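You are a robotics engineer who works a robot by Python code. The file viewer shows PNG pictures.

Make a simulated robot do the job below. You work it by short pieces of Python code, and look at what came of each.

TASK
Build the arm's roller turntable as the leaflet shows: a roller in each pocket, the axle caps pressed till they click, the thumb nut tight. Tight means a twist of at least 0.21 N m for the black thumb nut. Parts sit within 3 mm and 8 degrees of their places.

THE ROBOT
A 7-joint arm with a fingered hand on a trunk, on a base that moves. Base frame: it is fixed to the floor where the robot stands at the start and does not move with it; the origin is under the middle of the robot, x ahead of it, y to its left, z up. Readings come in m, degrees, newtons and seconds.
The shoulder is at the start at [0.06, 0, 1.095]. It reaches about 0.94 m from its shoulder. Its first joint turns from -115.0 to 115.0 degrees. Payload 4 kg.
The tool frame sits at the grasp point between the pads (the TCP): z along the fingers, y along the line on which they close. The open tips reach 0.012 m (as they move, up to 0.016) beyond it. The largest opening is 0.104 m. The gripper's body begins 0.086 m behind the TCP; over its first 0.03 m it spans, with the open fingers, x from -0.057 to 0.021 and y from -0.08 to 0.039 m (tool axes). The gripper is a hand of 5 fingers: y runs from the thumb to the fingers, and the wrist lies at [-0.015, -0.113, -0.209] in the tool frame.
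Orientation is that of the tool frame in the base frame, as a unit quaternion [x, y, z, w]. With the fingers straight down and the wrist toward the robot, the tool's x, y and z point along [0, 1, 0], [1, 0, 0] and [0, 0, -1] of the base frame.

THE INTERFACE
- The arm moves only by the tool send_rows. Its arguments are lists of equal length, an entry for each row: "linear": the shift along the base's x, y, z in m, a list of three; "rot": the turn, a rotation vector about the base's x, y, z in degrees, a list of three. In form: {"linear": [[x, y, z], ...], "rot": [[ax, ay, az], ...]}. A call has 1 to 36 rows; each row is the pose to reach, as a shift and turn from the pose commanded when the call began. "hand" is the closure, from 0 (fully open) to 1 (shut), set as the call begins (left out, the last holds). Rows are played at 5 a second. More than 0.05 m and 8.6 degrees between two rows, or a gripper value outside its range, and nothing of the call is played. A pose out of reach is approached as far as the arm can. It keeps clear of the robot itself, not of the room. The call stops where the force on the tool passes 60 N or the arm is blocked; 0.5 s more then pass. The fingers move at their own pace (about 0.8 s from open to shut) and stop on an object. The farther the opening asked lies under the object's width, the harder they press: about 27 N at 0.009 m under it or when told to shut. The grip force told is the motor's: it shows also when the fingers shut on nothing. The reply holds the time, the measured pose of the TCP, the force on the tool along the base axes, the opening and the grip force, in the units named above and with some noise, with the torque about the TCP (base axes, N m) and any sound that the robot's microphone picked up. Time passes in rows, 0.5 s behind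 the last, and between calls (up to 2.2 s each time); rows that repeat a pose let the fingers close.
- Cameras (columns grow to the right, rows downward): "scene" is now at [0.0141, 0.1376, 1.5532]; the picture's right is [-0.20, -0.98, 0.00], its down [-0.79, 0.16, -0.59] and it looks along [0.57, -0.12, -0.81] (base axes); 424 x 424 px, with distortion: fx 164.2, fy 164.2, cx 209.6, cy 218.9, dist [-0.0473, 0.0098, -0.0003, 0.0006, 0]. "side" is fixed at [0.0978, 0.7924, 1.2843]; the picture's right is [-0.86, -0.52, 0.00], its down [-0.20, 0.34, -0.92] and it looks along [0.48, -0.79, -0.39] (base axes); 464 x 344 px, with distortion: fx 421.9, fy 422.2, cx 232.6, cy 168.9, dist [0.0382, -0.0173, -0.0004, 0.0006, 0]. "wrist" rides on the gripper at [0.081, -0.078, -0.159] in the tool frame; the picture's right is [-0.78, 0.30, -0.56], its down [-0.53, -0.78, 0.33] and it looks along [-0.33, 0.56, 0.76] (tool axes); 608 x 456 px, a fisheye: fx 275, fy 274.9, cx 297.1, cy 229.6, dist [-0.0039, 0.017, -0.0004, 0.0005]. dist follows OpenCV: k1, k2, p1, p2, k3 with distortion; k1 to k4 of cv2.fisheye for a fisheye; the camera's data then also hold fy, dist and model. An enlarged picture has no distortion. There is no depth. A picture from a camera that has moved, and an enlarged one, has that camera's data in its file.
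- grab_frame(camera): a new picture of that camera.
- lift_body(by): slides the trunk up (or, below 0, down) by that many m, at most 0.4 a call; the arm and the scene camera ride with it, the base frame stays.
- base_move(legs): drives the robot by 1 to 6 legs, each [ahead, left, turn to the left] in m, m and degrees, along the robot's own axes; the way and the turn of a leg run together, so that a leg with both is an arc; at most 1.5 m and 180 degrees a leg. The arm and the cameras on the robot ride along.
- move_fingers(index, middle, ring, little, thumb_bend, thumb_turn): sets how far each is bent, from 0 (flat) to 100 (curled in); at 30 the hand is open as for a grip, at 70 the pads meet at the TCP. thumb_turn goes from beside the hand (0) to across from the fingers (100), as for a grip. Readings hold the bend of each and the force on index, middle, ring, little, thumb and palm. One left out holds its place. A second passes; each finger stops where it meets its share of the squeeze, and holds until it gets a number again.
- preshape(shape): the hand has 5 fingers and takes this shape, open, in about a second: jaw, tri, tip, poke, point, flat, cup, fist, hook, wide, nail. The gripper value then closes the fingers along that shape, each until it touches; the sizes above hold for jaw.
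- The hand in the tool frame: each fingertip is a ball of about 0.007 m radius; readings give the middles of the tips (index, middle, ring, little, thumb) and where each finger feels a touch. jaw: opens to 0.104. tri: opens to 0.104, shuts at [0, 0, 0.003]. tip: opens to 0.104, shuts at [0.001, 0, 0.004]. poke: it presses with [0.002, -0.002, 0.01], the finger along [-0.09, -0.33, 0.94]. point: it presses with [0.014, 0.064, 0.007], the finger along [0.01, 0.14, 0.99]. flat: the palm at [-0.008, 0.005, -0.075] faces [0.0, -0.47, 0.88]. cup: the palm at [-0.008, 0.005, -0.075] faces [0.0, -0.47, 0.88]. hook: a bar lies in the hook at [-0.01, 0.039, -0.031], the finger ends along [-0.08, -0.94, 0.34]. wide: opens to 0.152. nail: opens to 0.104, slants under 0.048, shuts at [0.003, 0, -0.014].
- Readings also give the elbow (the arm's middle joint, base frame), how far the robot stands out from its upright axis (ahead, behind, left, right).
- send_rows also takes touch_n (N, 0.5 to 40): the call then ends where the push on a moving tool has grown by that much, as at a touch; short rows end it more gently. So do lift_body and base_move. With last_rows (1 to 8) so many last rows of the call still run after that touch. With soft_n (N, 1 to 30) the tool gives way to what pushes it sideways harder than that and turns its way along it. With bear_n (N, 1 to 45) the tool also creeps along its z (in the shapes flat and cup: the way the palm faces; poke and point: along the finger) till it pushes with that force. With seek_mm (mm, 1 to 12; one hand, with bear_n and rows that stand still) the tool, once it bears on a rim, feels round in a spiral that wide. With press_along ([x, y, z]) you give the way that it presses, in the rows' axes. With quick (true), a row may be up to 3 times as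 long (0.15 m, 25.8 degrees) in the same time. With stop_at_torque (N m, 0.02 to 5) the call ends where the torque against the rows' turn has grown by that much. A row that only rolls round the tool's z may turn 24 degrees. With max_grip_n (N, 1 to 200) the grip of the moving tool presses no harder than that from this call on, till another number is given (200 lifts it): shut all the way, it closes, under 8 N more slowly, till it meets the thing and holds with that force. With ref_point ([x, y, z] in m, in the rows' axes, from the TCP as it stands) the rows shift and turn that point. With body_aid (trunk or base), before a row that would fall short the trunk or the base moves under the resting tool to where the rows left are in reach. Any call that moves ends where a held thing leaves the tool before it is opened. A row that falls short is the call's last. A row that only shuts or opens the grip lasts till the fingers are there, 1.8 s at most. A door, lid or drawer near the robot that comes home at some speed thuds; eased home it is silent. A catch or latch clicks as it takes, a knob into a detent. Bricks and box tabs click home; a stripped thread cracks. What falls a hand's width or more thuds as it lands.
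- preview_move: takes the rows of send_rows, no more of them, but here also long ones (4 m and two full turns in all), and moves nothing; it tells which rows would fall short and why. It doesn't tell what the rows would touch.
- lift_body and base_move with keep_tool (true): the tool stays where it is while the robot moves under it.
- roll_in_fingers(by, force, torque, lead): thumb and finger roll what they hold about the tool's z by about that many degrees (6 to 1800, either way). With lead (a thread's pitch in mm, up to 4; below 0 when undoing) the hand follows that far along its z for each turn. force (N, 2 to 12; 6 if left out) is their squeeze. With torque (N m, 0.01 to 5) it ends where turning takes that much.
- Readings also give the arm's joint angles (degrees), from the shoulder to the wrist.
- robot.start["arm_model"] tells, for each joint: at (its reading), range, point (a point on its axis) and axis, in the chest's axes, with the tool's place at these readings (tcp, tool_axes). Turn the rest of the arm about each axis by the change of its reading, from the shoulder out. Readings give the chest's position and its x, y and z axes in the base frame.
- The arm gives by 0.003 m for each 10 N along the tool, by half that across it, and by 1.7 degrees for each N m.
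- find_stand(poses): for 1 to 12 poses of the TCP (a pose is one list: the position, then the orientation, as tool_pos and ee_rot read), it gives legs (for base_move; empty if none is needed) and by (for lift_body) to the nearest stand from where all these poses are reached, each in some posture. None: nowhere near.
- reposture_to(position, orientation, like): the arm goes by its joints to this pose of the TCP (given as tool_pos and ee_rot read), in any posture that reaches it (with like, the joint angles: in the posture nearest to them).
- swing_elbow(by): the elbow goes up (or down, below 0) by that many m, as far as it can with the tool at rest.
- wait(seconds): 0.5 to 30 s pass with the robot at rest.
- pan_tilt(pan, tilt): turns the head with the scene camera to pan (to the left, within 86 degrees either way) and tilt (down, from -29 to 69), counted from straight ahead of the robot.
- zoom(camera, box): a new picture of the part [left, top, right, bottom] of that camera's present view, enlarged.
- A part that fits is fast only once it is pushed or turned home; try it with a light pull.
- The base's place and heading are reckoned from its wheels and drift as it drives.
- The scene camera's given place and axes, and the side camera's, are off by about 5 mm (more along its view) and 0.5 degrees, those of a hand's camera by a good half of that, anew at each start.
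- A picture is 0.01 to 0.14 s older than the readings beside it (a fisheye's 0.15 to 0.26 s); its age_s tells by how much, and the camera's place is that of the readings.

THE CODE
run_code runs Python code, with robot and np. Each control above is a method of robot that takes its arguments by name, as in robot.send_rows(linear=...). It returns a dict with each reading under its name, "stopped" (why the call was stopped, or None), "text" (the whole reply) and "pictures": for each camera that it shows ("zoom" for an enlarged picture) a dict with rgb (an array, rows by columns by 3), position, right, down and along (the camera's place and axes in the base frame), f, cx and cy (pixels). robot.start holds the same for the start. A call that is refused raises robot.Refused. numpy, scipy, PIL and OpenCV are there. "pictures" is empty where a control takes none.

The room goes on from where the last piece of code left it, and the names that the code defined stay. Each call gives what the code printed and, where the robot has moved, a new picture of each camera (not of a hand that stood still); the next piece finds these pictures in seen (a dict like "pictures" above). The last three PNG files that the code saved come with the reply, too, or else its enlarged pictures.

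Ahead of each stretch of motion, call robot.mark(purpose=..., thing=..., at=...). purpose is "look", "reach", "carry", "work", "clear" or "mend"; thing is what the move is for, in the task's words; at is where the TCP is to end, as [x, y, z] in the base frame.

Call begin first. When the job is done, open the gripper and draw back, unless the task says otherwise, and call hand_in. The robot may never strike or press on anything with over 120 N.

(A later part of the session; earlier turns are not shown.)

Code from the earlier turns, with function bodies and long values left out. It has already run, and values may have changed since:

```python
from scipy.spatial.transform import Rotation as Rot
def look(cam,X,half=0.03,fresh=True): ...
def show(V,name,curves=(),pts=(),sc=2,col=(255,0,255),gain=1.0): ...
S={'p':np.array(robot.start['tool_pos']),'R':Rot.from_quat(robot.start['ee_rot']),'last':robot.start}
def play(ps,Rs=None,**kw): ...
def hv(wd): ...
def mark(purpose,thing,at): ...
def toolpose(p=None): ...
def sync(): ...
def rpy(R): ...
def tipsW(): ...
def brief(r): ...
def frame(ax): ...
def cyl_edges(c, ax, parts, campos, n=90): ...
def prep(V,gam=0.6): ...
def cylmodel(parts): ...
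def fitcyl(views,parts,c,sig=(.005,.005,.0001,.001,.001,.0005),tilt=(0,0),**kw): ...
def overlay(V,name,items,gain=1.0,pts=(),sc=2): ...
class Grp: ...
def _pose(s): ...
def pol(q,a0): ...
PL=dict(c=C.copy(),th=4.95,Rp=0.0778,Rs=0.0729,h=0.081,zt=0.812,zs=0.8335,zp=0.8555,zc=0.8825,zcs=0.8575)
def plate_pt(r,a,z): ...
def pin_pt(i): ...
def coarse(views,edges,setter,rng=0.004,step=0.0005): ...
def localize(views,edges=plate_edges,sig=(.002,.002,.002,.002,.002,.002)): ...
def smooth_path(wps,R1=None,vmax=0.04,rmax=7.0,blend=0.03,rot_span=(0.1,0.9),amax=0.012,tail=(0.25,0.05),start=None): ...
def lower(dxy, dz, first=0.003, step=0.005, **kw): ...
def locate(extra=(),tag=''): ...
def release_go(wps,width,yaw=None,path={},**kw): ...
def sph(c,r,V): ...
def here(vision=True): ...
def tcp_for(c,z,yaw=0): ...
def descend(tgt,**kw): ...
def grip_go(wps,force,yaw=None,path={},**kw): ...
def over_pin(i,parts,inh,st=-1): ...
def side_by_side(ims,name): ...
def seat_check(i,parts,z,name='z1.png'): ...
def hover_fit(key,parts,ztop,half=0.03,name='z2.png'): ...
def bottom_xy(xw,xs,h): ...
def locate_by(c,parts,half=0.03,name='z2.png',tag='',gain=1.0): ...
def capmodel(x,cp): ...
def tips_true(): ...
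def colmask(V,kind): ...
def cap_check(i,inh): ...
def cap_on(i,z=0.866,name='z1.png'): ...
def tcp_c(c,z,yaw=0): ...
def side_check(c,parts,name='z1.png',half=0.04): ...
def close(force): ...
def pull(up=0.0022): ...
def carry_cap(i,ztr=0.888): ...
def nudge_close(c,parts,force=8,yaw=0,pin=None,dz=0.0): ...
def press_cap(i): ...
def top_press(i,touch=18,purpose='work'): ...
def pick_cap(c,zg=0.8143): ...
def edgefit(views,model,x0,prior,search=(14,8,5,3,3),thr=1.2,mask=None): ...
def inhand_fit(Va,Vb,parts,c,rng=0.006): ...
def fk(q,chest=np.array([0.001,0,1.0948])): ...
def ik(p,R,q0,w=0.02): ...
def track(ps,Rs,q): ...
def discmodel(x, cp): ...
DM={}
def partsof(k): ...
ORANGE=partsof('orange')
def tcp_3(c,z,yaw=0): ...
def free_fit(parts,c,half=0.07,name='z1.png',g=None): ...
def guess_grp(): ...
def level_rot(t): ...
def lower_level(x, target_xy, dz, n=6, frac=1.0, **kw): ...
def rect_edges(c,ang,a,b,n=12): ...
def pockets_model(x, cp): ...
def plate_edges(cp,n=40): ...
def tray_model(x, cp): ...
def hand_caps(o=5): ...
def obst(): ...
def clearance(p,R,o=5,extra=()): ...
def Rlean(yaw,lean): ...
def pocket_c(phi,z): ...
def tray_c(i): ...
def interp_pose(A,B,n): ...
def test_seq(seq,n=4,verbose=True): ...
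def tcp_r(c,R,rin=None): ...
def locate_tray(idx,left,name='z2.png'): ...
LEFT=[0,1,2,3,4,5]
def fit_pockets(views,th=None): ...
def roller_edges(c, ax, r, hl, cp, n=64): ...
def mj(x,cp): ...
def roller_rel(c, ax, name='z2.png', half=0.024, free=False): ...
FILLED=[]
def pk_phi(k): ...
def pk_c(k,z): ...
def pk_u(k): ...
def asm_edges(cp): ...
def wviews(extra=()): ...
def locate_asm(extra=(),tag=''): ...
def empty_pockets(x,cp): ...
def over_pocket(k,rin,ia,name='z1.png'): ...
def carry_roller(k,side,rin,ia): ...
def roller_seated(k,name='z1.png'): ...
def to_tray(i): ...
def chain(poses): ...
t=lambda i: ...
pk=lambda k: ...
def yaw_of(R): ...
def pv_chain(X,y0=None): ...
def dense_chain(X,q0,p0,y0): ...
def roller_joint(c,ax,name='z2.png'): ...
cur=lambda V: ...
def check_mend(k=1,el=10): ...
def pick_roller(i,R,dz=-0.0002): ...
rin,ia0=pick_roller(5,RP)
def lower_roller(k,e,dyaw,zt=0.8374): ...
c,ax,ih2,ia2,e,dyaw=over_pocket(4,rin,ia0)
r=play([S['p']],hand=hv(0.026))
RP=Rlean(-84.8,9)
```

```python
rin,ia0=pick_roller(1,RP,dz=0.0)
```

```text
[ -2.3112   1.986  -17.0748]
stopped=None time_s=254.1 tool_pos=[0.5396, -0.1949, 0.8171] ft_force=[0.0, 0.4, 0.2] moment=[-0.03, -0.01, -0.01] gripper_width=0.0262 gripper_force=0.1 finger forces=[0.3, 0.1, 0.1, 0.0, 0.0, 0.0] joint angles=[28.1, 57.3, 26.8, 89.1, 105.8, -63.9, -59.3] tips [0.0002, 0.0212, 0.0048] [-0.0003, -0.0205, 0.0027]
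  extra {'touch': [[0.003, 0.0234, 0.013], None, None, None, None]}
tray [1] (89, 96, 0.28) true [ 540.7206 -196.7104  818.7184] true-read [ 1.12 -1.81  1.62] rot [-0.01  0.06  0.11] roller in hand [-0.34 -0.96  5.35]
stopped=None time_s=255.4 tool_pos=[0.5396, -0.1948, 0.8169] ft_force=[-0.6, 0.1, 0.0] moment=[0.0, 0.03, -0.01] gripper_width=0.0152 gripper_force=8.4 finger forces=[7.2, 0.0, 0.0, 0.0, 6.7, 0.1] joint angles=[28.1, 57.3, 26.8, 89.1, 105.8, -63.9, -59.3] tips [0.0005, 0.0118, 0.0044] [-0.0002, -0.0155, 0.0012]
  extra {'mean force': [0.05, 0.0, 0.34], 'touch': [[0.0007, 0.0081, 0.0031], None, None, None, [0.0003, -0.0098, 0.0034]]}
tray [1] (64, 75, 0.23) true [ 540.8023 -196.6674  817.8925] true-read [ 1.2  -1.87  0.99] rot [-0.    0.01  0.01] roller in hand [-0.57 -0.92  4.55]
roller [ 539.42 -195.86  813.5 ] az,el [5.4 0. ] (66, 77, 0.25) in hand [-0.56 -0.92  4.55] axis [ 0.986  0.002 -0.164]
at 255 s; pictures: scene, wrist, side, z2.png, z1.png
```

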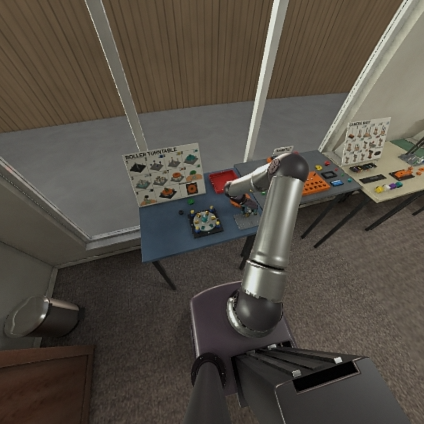

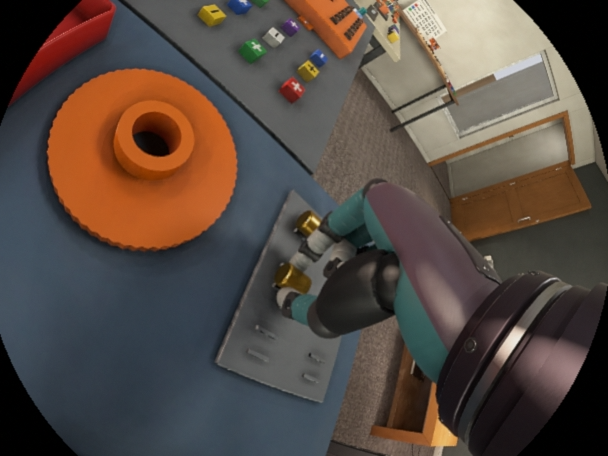

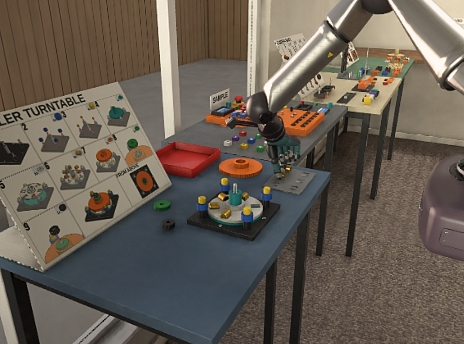

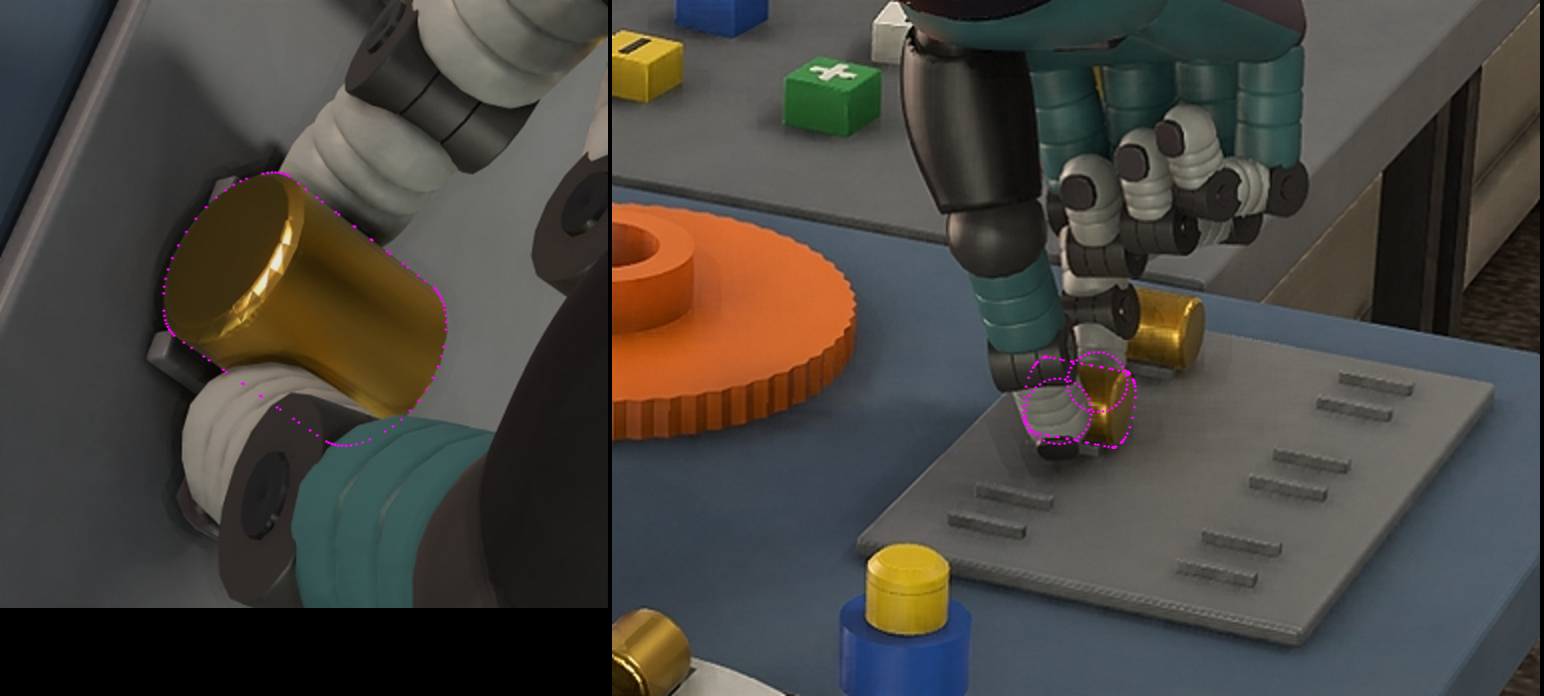

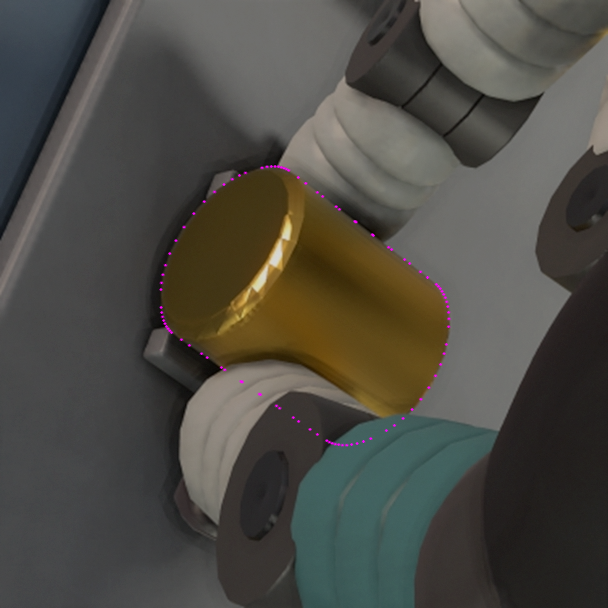

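```python
print(ORANGE, DM['orange'])
Vo=look('wrist',np.array([.6714,-.1989,.815]),0.07,fresh=False); Vo.grp=S['g']
xo,q=fitcyl([Vo],ORANGE,np.array([.6714,-.1989,.8237]),sig=(.003,.003,.0003,.001,.001,.000001),search=(14,8,5,3,3)); print(xo*1000,q)
show(Vo,'z3.png',curves=[cylmodel(ORANGE)(xo,Vo.pose()[1])[0]],sc=1)
LEFT.remove(1); S['p']=S['true'].copy(); ia0=-ia0 if ia0[0]>0 else ia0
r=carry_roller(3,'+',rin,ia0)
c,ax,ih2,ia2,e,dyaw=over_pocket(3,rin,ia0)
```

```text
[('top', np.float64(0.023800019954757355), 0, 0), ('top', np.float64(0.015111282677847672), 0, 0), ('side', np.float64(0.023800019954757355), np.float64(-0.011931185954029866), -0.001), ('low', np.float64(0.023800019954757355), np.float64(-0.013931185954029868), 0), ('top', np.float64(0.06336776093088262), np.float64(-0.013931185954029868), 0), ('low', np.float64(0.06336776093088262), np.float64(-0.023336563551589418), 0)] [ 0.6714 -0.1989  0.8237  0.0238  0.0151  0.8098  0.0634]
[ 671.2241 -199.3067  823.7283   -0.1829   -0.1055    0.    ] (354, 381, 0.22)
yaw -54.194591869592955 18 min clear (np.float64(7.5), 'index0-blue2')
stopped=None time_s=259.6 tool_pos=[0.5029, 0.0232, 0.8437] ft_force=[-0.1, 0.0, 0.2] moment=[0.02, 0.01, 0.0] gripper_width=0.0121 gripper_force=8.1 finger forces=[7.6, 0.0, 0.1, 0.0, 7.6, 0.1] joint angles=[11.0, 49.8, 36.2, 107.7, 97.5, -64.7, -51.8] tips [0.0005, 0.0118, 0.0044] [0.0004, -0.015, 0.0035]
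  extra {'touch': [[0.0015, 0.0077, 0.0041], None, None, None, [-0.0003, -0.0106, 0.0041]]}
pocket3 6 (735, 954, 0.39) true [503.81  22.35 843.56] true-read [ 0.91 -0.85 -0.14] rot [-0.25  0.05  0.08]
pockets [541.04  48.67 824.24] 35.76 (201, 262, 0.36)
roller [502.19  22.8  839.15] az,el [-144.3    0.4] (67, 80, 0.3) in hand [-0.29 -1.31  4.52] axis [-0.987 -0.005  0.162]
to go: radial 1.16 tangential 1.71  yaw 0.1  pitch 0.4  bottom over cage 5.91 clear (np.float64(7.1), 'index0-blue2')
at 260 s; pictures: scene, wrist, side, z3.png, z1.png
```

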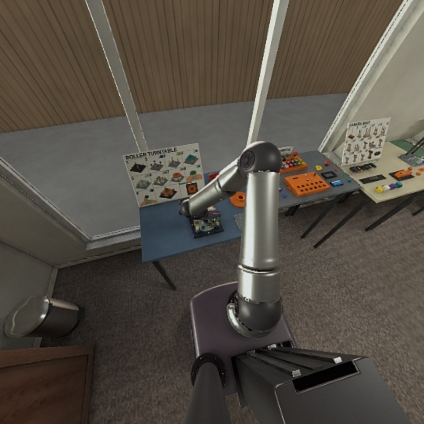

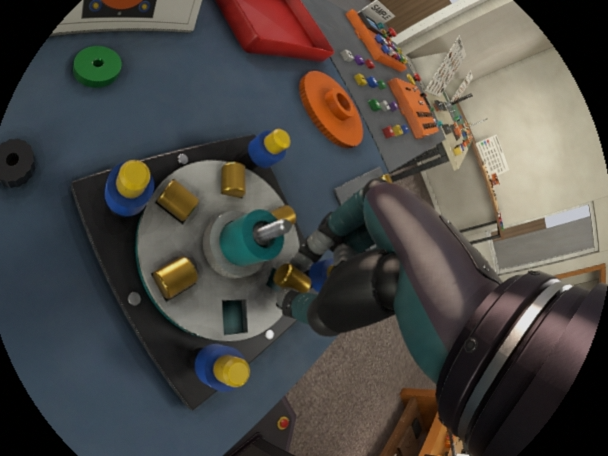

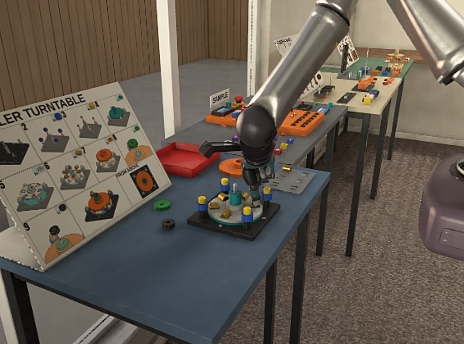

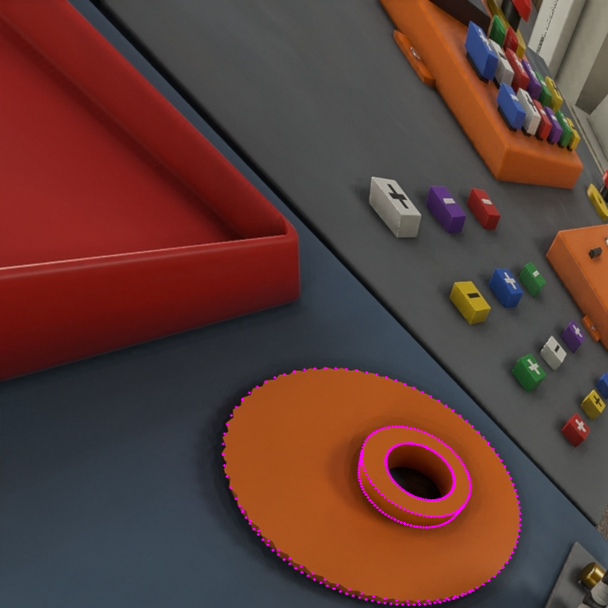

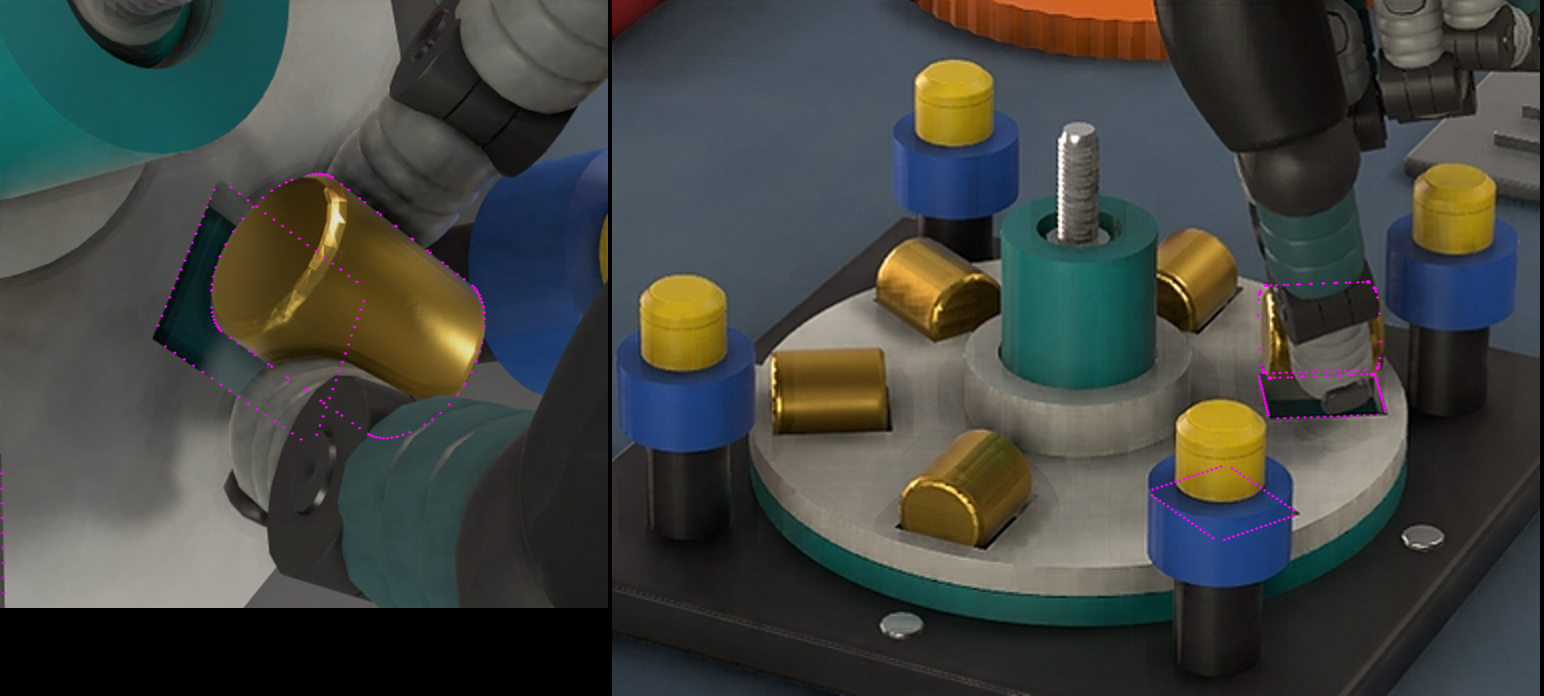

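```python
c2,ax2=roller_joint(c,ax); e2=pk_c(3,0)-c2; u=pk_u(3); print('radial',e@u*1000,e2@u*1000)
r=lower_roller(3,e2,dyaw,zt=0.8372)
c,ax,ih2,ia2,e,dyaw=over_pocket(3,rin,ia0)
c2,ax2=roller_joint(c,ax); e2=pk_c(3,0)-c2; print('radial',e@u*1000,e2@u*1000)
```

```text
joint [502.03  22.27 838.58] [-144.7    1. ] (132, 169, 0.51) in hand [-0.62 -0.98  5.16]
radial 1.1610374353232304 0.7259747628756587
stopped=None time_s=261.1 tool_pos=[0.5028, 0.022, 0.8358] ft_force=[-0.3, 0.3, 2.5] moment=[0.03, -0.02, 0.02] gripper_width=0.0121 gripper_force=8.0 finger forces=[9.1, 0.1, 0.1, 0.0, 8.9, 0.0] joint angles=[10.8, 50.6, 35.7, 107.5, 96.8, -64.3, -51.3] tips [0.0005, 0.0118, 0.0044] [0.0004, -0.015, 0.0035]
  extra {'touch': [[0.0011, 0.0093, 0.0057], None, None, None, [0.0007, -0.0108, 0.0045]]}
pocket3 6 (687, 930, 0.42) true [503.95  20.72 837.51] true-read [ 1.15 -1.28  1.71] rot [-0.18  0.23 -0.03]
pockets [541.    48.69 824.26] 35.8 (209, 269, 0.35)
roller [502.28  21.22 833.18] az,el [-143.9    0.4] (72, 82, 0.31) in hand [-0.31 -1.38  4.45] axis [-0.987  0.002  0.162]
to go: radial 0.34 tangential 0.37  yaw -0.3  pitch 0.4  bottom over cage -0.08 clear (np.float64(3.3), 'ring1-cap2')
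joint [502.2   20.9  832.82] [-144.2    1. ] (138, 169, 0.46) in hand [-0.5  -1.16  4.84]
radial 0.34141074001053234 0.08689653113975986
at 261 s; pictures: scene, wrist, side, z1.png, z2.png
```

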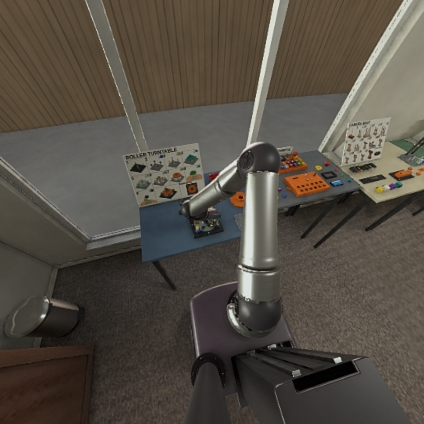

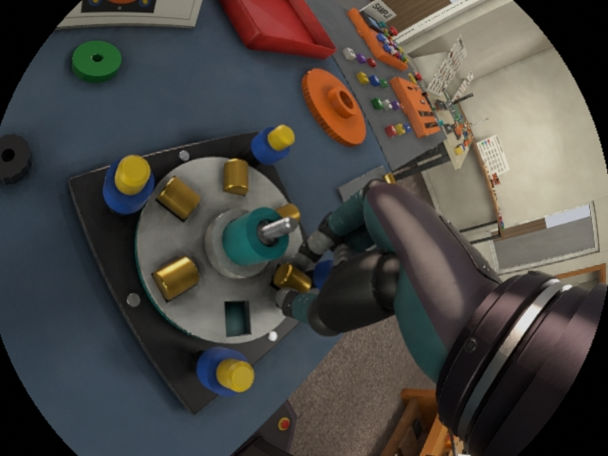

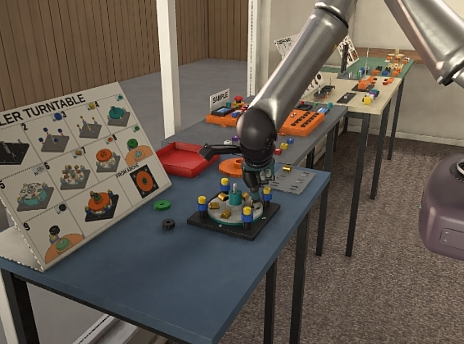

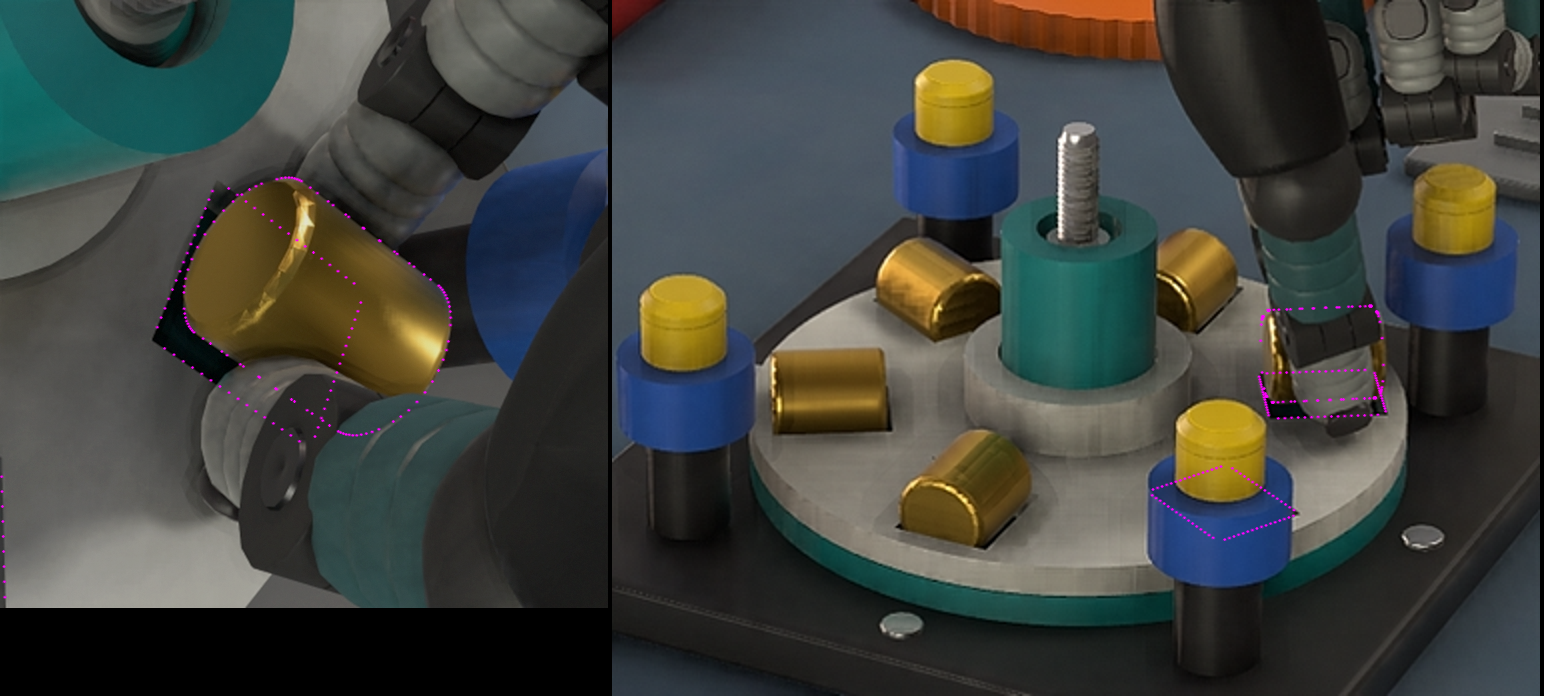

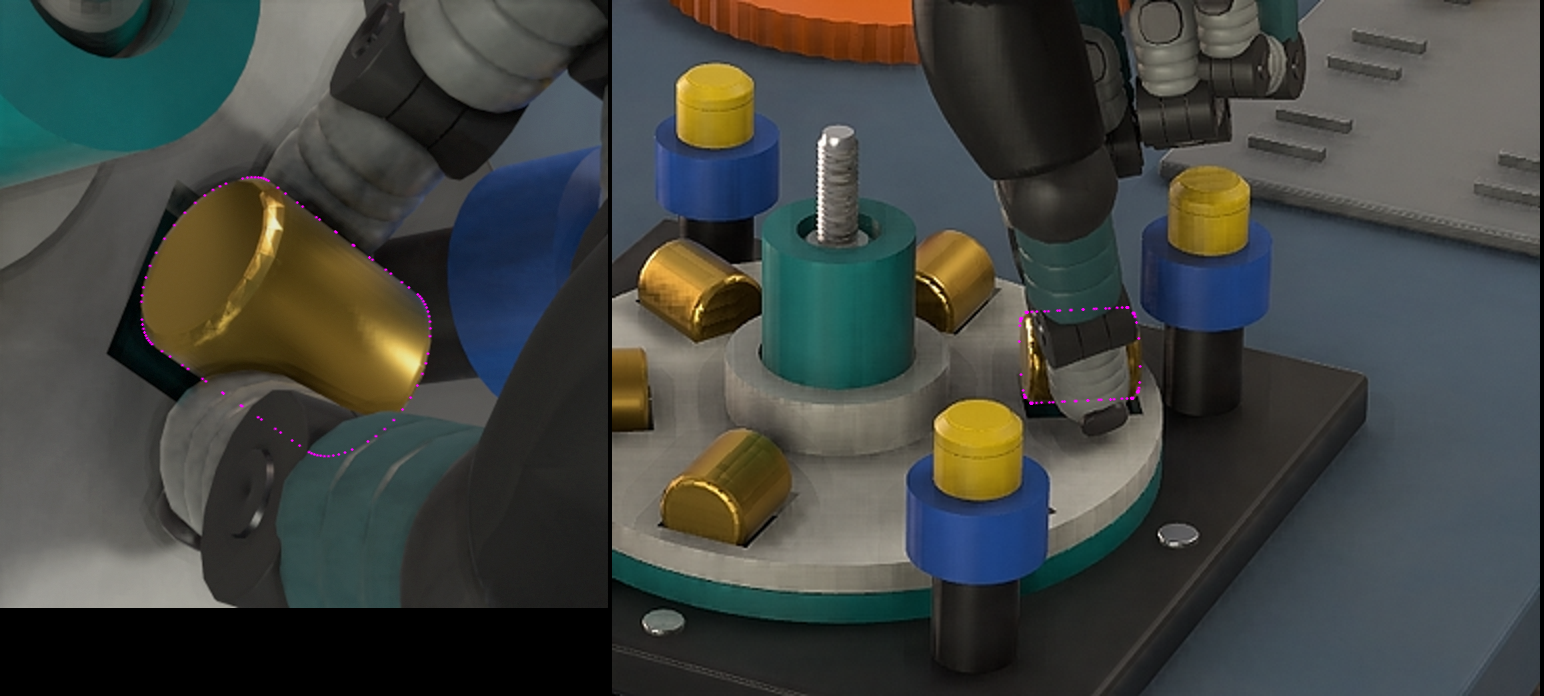

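```python
mark('clear','brass roller',S['p']); r=play([S['p']],hand=hv(0.026)); brief(r); roller_seated(3,name='z1.png')
```

```text
stopped=None time_s=262.6 tool_pos=[0.5031, 0.0211, 0.8365] ft_force=[-0.5, -0.2, 0.2] moment=[0.01, 0.03, 0.0] gripper_width=0.0259 gripper_force=0.0 finger forces=[0.0, 0.0, 0.0, 0.0, 0.6, 0.0] joint angles=[10.9, 50.6, 35.7, 107.5, 96.7, -64.3, -51.3] tips [0.0007, 0.0165, 0.003] [-0.0005, -0.0153, 0.0022]
  extra {'mean force': [-0.14, 0.23, 2.09], 'touch': [None, None, None, None, [0.0008, -0.0085, 0.005]]}
seated3 6 (678, 917, 0.39) true [503.77  20.47 836.31] true-read [ 0.67 -0.63 -0.19] rot [-0.13  0.05 -0.  ]
pockets [541.09  48.64 824.35] 36.83 (96, 114, 0.3)
roller [503.73  19.45 827.15] az,el [-143.7    1. ] (53, 73, 0.41) in hand [0.92 0.82 9.13] axis [-0.989  0.005  0.151]
off [ 0.9  -0.53  0.15]
at 263 s; pictures: scene, wrist, side, z1.png
```

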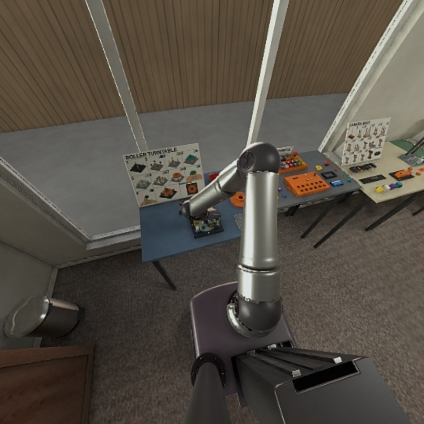

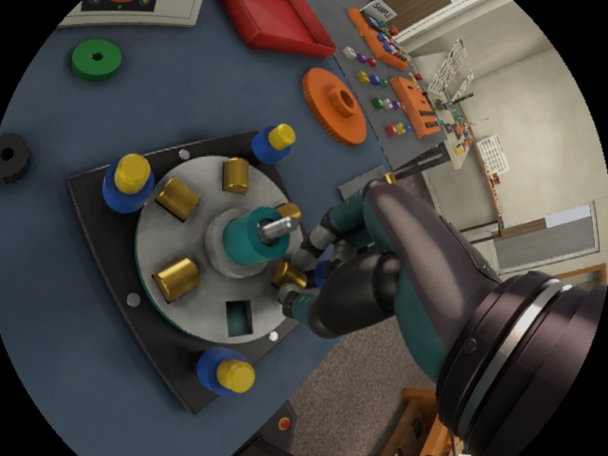

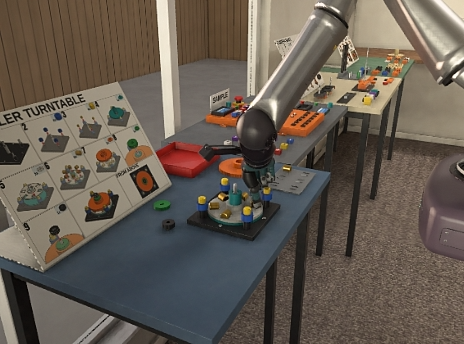

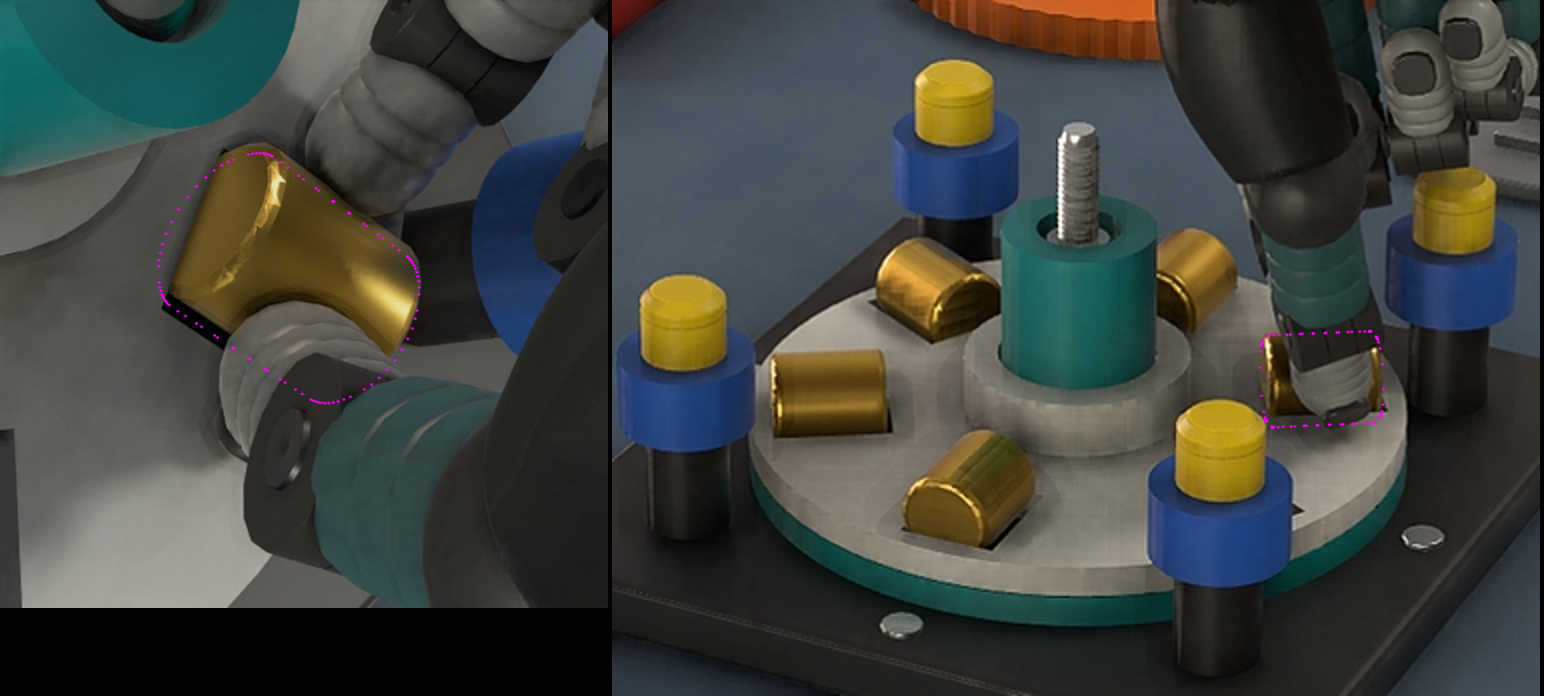

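```python
ih,q=to_tray(2)
Vb=look('side',np.r_[PL['c'],.835],0.065)
show(Vb,'z1.png',curves=[roller_edges(pk_c(k,.827),pk_u(k),0,0,Vb.pose()[1])[0] for k in FILLED],sc=2)
```

```text
15 min clear (np.float64(7.1), 'index0-blue2')
stopped=None time_s=266.2 tool_pos=[0.5453, -0.2458, 0.837] ft_force=[0.5, -0.7, -0.7] moment=[-0.04, 0.0, -0.01] gripper_width=0.0271 gripper_force=0.0 finger forces=[0.0, 0.1, 0.0, 0.0, 0.1, 0.1] joint angles=[32.2, 56.6, 25.9, 85.8, 106.1, -62.7, -66.1] tips [-0.0005, 0.0212, 0.0046] [-0.0005, -0.0214, 0.0033]
tray [2] (75, 88, 0.23) true [ 546.193  -246.8478  836.7655] true-read [ 0.89 -1.05 -0.23] rot [-0.01  0.05  0.09] roller in hand [ 1.99 -1.5  23.26]
at 266 s; pictures: scene, wrist, side, z2.png, z1.png
```

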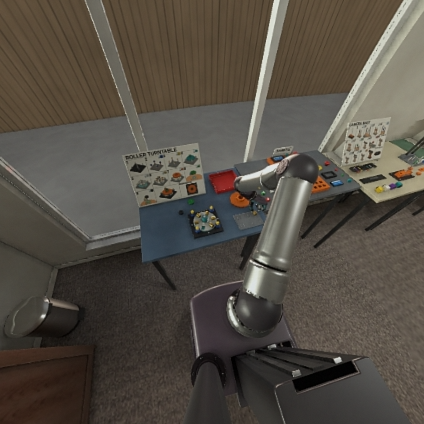

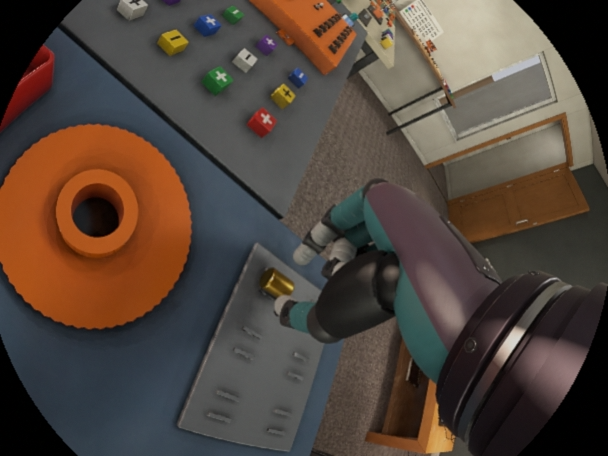

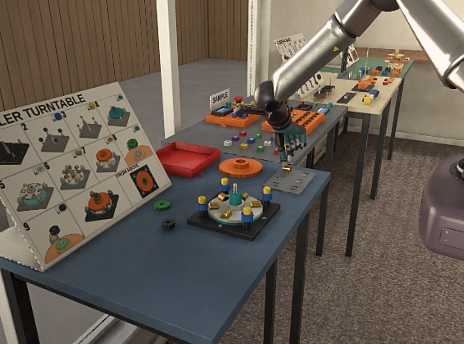

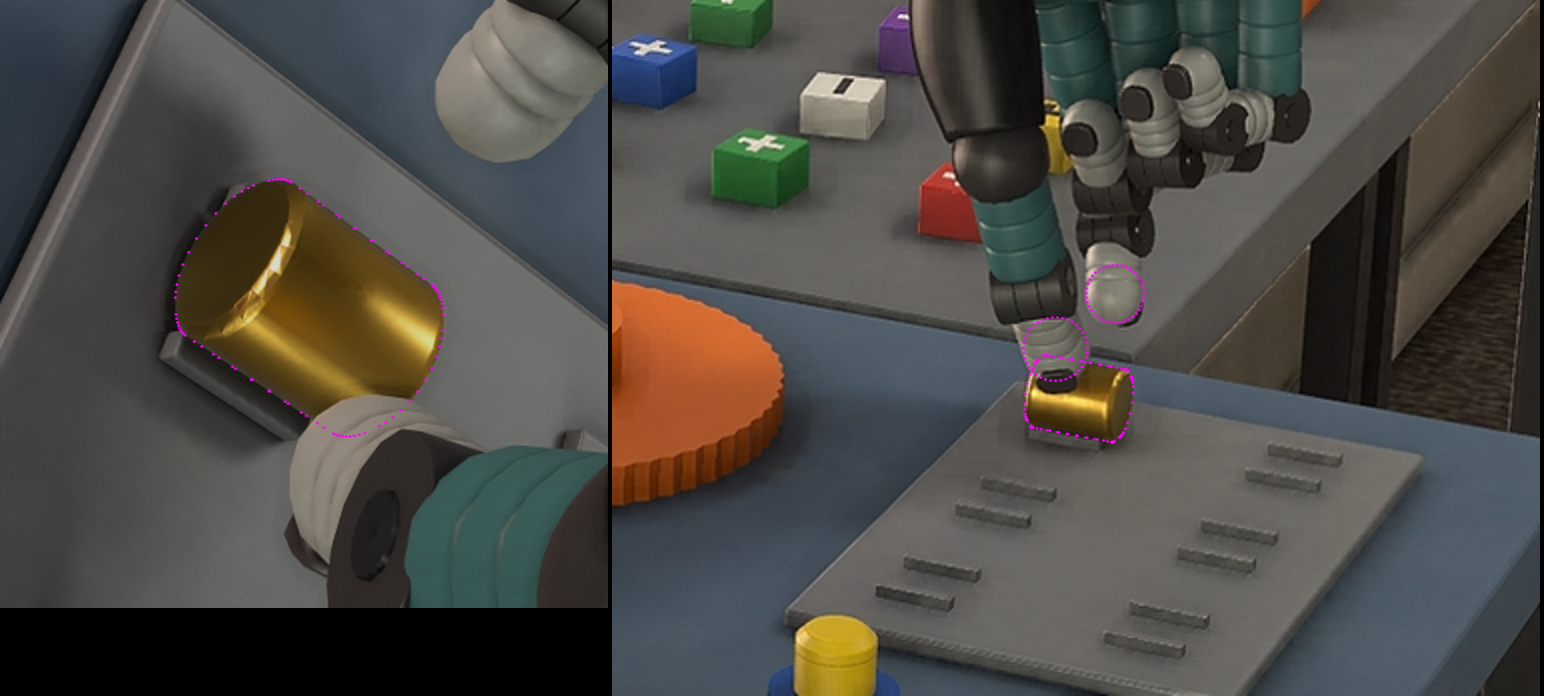

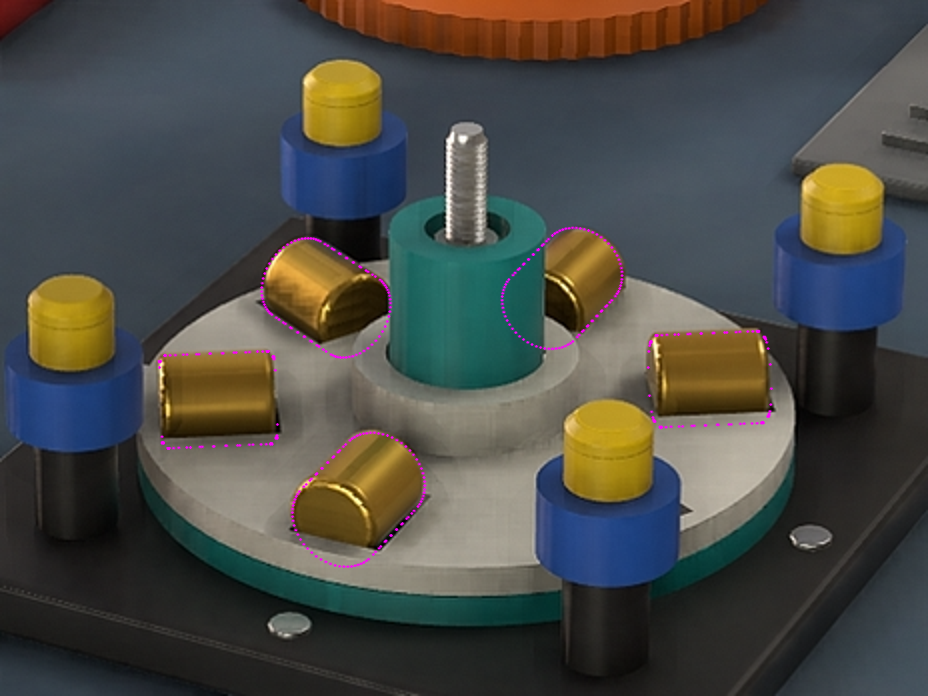

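```python
rin,ia0=pick_roller(2,RP,dz=0.0006)
```

```text
[ -0.3701   0.8242 -17.1608]
stopped=None time_s=267.8 tool_pos=[0.5459, -0.2441, 0.8181] ft_force=[0.7, -1.0, 1.2] moment=[0.02, 0.02, 0.0] gripper_width=0.0271 gripper_force=0.0 finger forces=[0.1, 0.0, 0.1, 0.0, 0.0, 0.0] joint angles=[31.6, 58.7, 25.2, 85.4, 104.9, -61.8, -64.4] tips [-0.0005, 0.0212, 0.0046] [-0.0005, -0.0214, 0.0033]
tray [2] (90, 96, 0.18) true [ 545.9338 -245.7804  818.8696] true-read [ 0.03 -1.68  0.77] rot [-0.    0.04  0.08] roller in hand [-0.88 -0.39  5.6 ]
stopped=None time_s=269.5 tool_pos=[0.5459, -0.2443, 0.8182] ft_force=[-0.7, -0.9, 1.1] moment=[0.01, 0.01, -0.01] gripper_width=0.0116 gripper_force=8.2 finger forces=[8.3, 0.0, 0.1, 0.0, 7.5, 0.0] joint angles=[31.6, 58.7, 25.2, 85.3, 104.9, -61.8, -64.4] tips [0.0003, 0.0125, 0.0043] [-0.0002, -0.0148, 0.0034]
  extra {'mean force': [-0.02, -0.22, 0.61], 'touch': [[0.0014, 0.0077, 0.004], None, None, None, [-0.0003, -0.0102, 0.003]]}
tray [2] (65, 78, 0.24) true [ 545.4783 -246.1519  817.9565] true-read [-0.42 -1.85 -0.24] rot [ 0.   -0.01 -0.02] roller in hand [-0.56 -0.71  4.61]
roller [ 544.11 -245.58  813.5 ] az,el [5.4 0. ] (67, 78, 0.21) in hand [-0.54 -0.71  4.61] axis [ 0.986 -0.003 -0.168]
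at 269 s; pictures: scene, wrist, side, z2.png, z1.png
```

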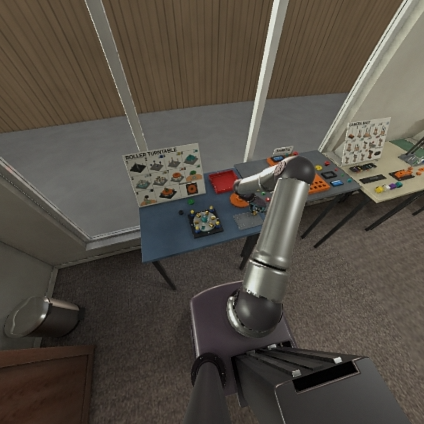

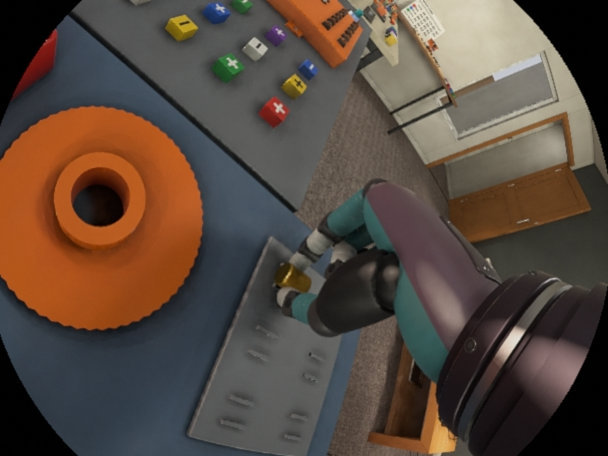

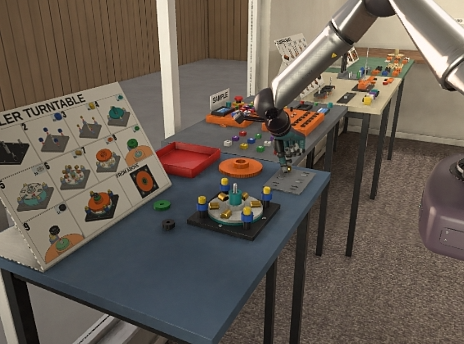

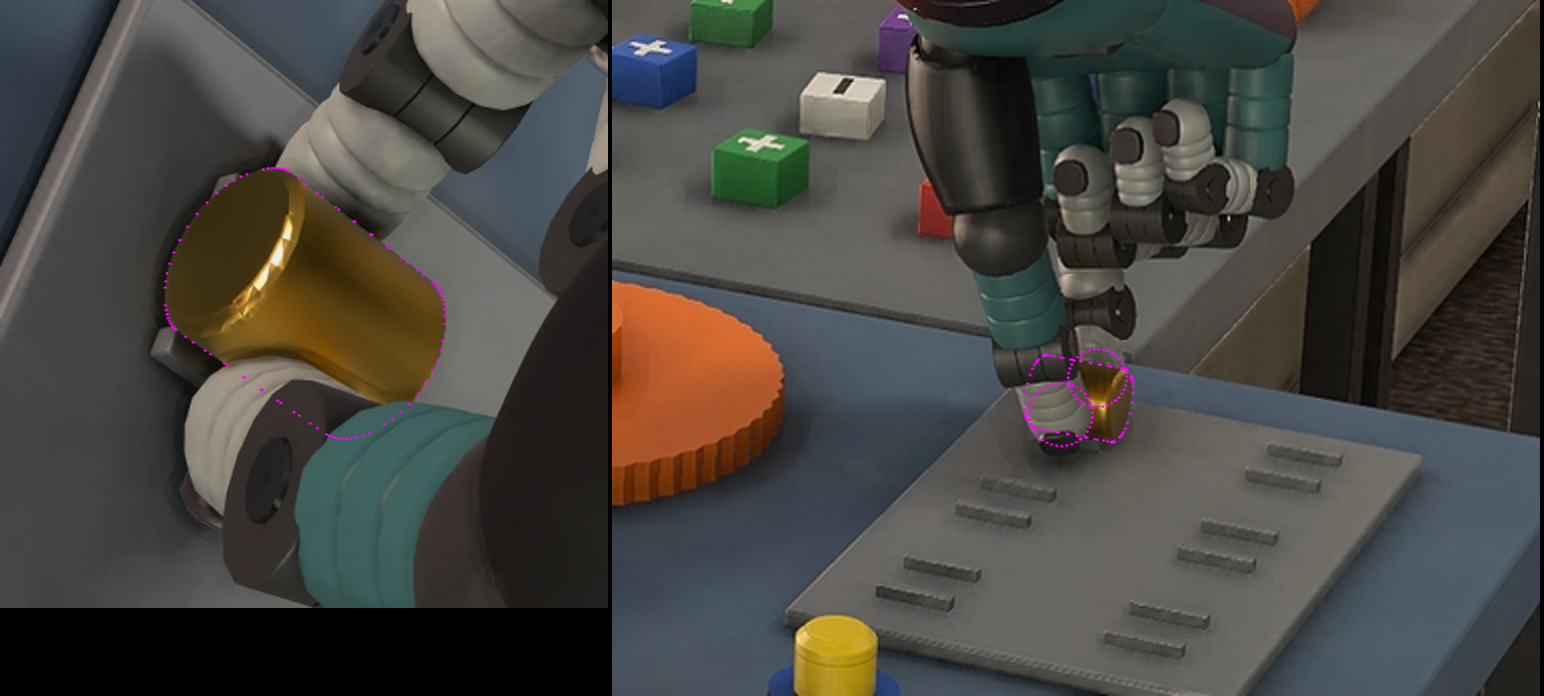

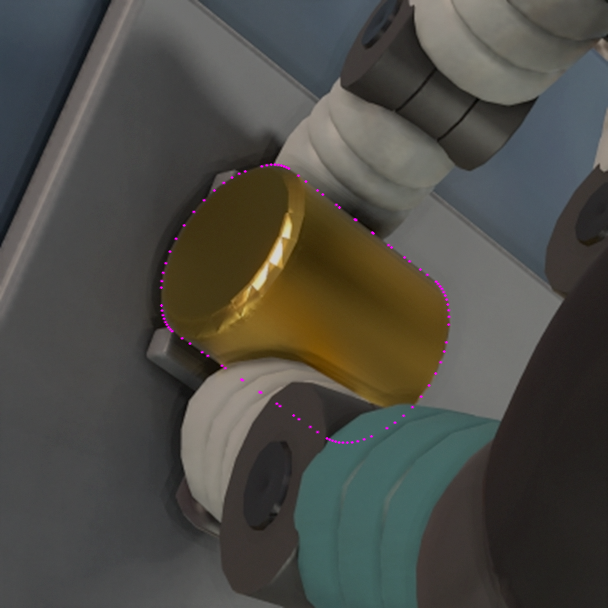

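```python
LEFT.remove(2); S['p']=S['true'].copy(); ia0=-ia0 if ia0[0]>0 else ia0
r=carry_roller(2,'+',rin,ia0)
c,ax,ih2,ia2,e,dyaw=over_pocket(2,rin,ia0)
```

```text
yaw -113.3501630847576 21 min clear (np.float64(7.3), 'thumb0-blue1')
stopped=None time_s=274.0 tool_pos=[0.4987, 0.0699, 0.8423] ft_force=[-0.1, -0.2, 0.0] moment=[0.03, -0.03, 0.01] gripper_width=0.0116 gripper_force=8.6 finger forces=[7.5, 0.0, 0.0, 0.1, 7.5, 0.0] joint angles=[3.6, 60.0, 34.6, 82.1, 133.3, -87.8, -24.0] tips [0.0013, 0.0115, 0.0043] [-0.0002, -0.0148, 0.0034]
  extra {'touch': [[-0.0002, 0.0079, 0.0044], None, None, None, [-0.0001, -0.0101, 0.003]]}
pocket2 5 (645, 915, 0.46) true [499.27  67.12 843.51] true-read [ 0.57 -2.78  1.21] rot [-0.12  0.2  -0.05]
pockets [541.22  48.87 824.41] 37.11 (100, 141, 0.49)
roller [498.35  68.58 838.93] az,el [157.1  -0.2] (69, 78, 0.31) in hand [-0.64 -0.99  4.75] axis [-0.986  0.004  0.169]
to go: radial 0.64 tangential 1.48  yaw 0.1  pitch -0.2  bottom over cage 5.51 clear (np.float64(7.3), 'thumb0-blue1')
at 274 s; pictures: scene, wrist, side, z1.png
```

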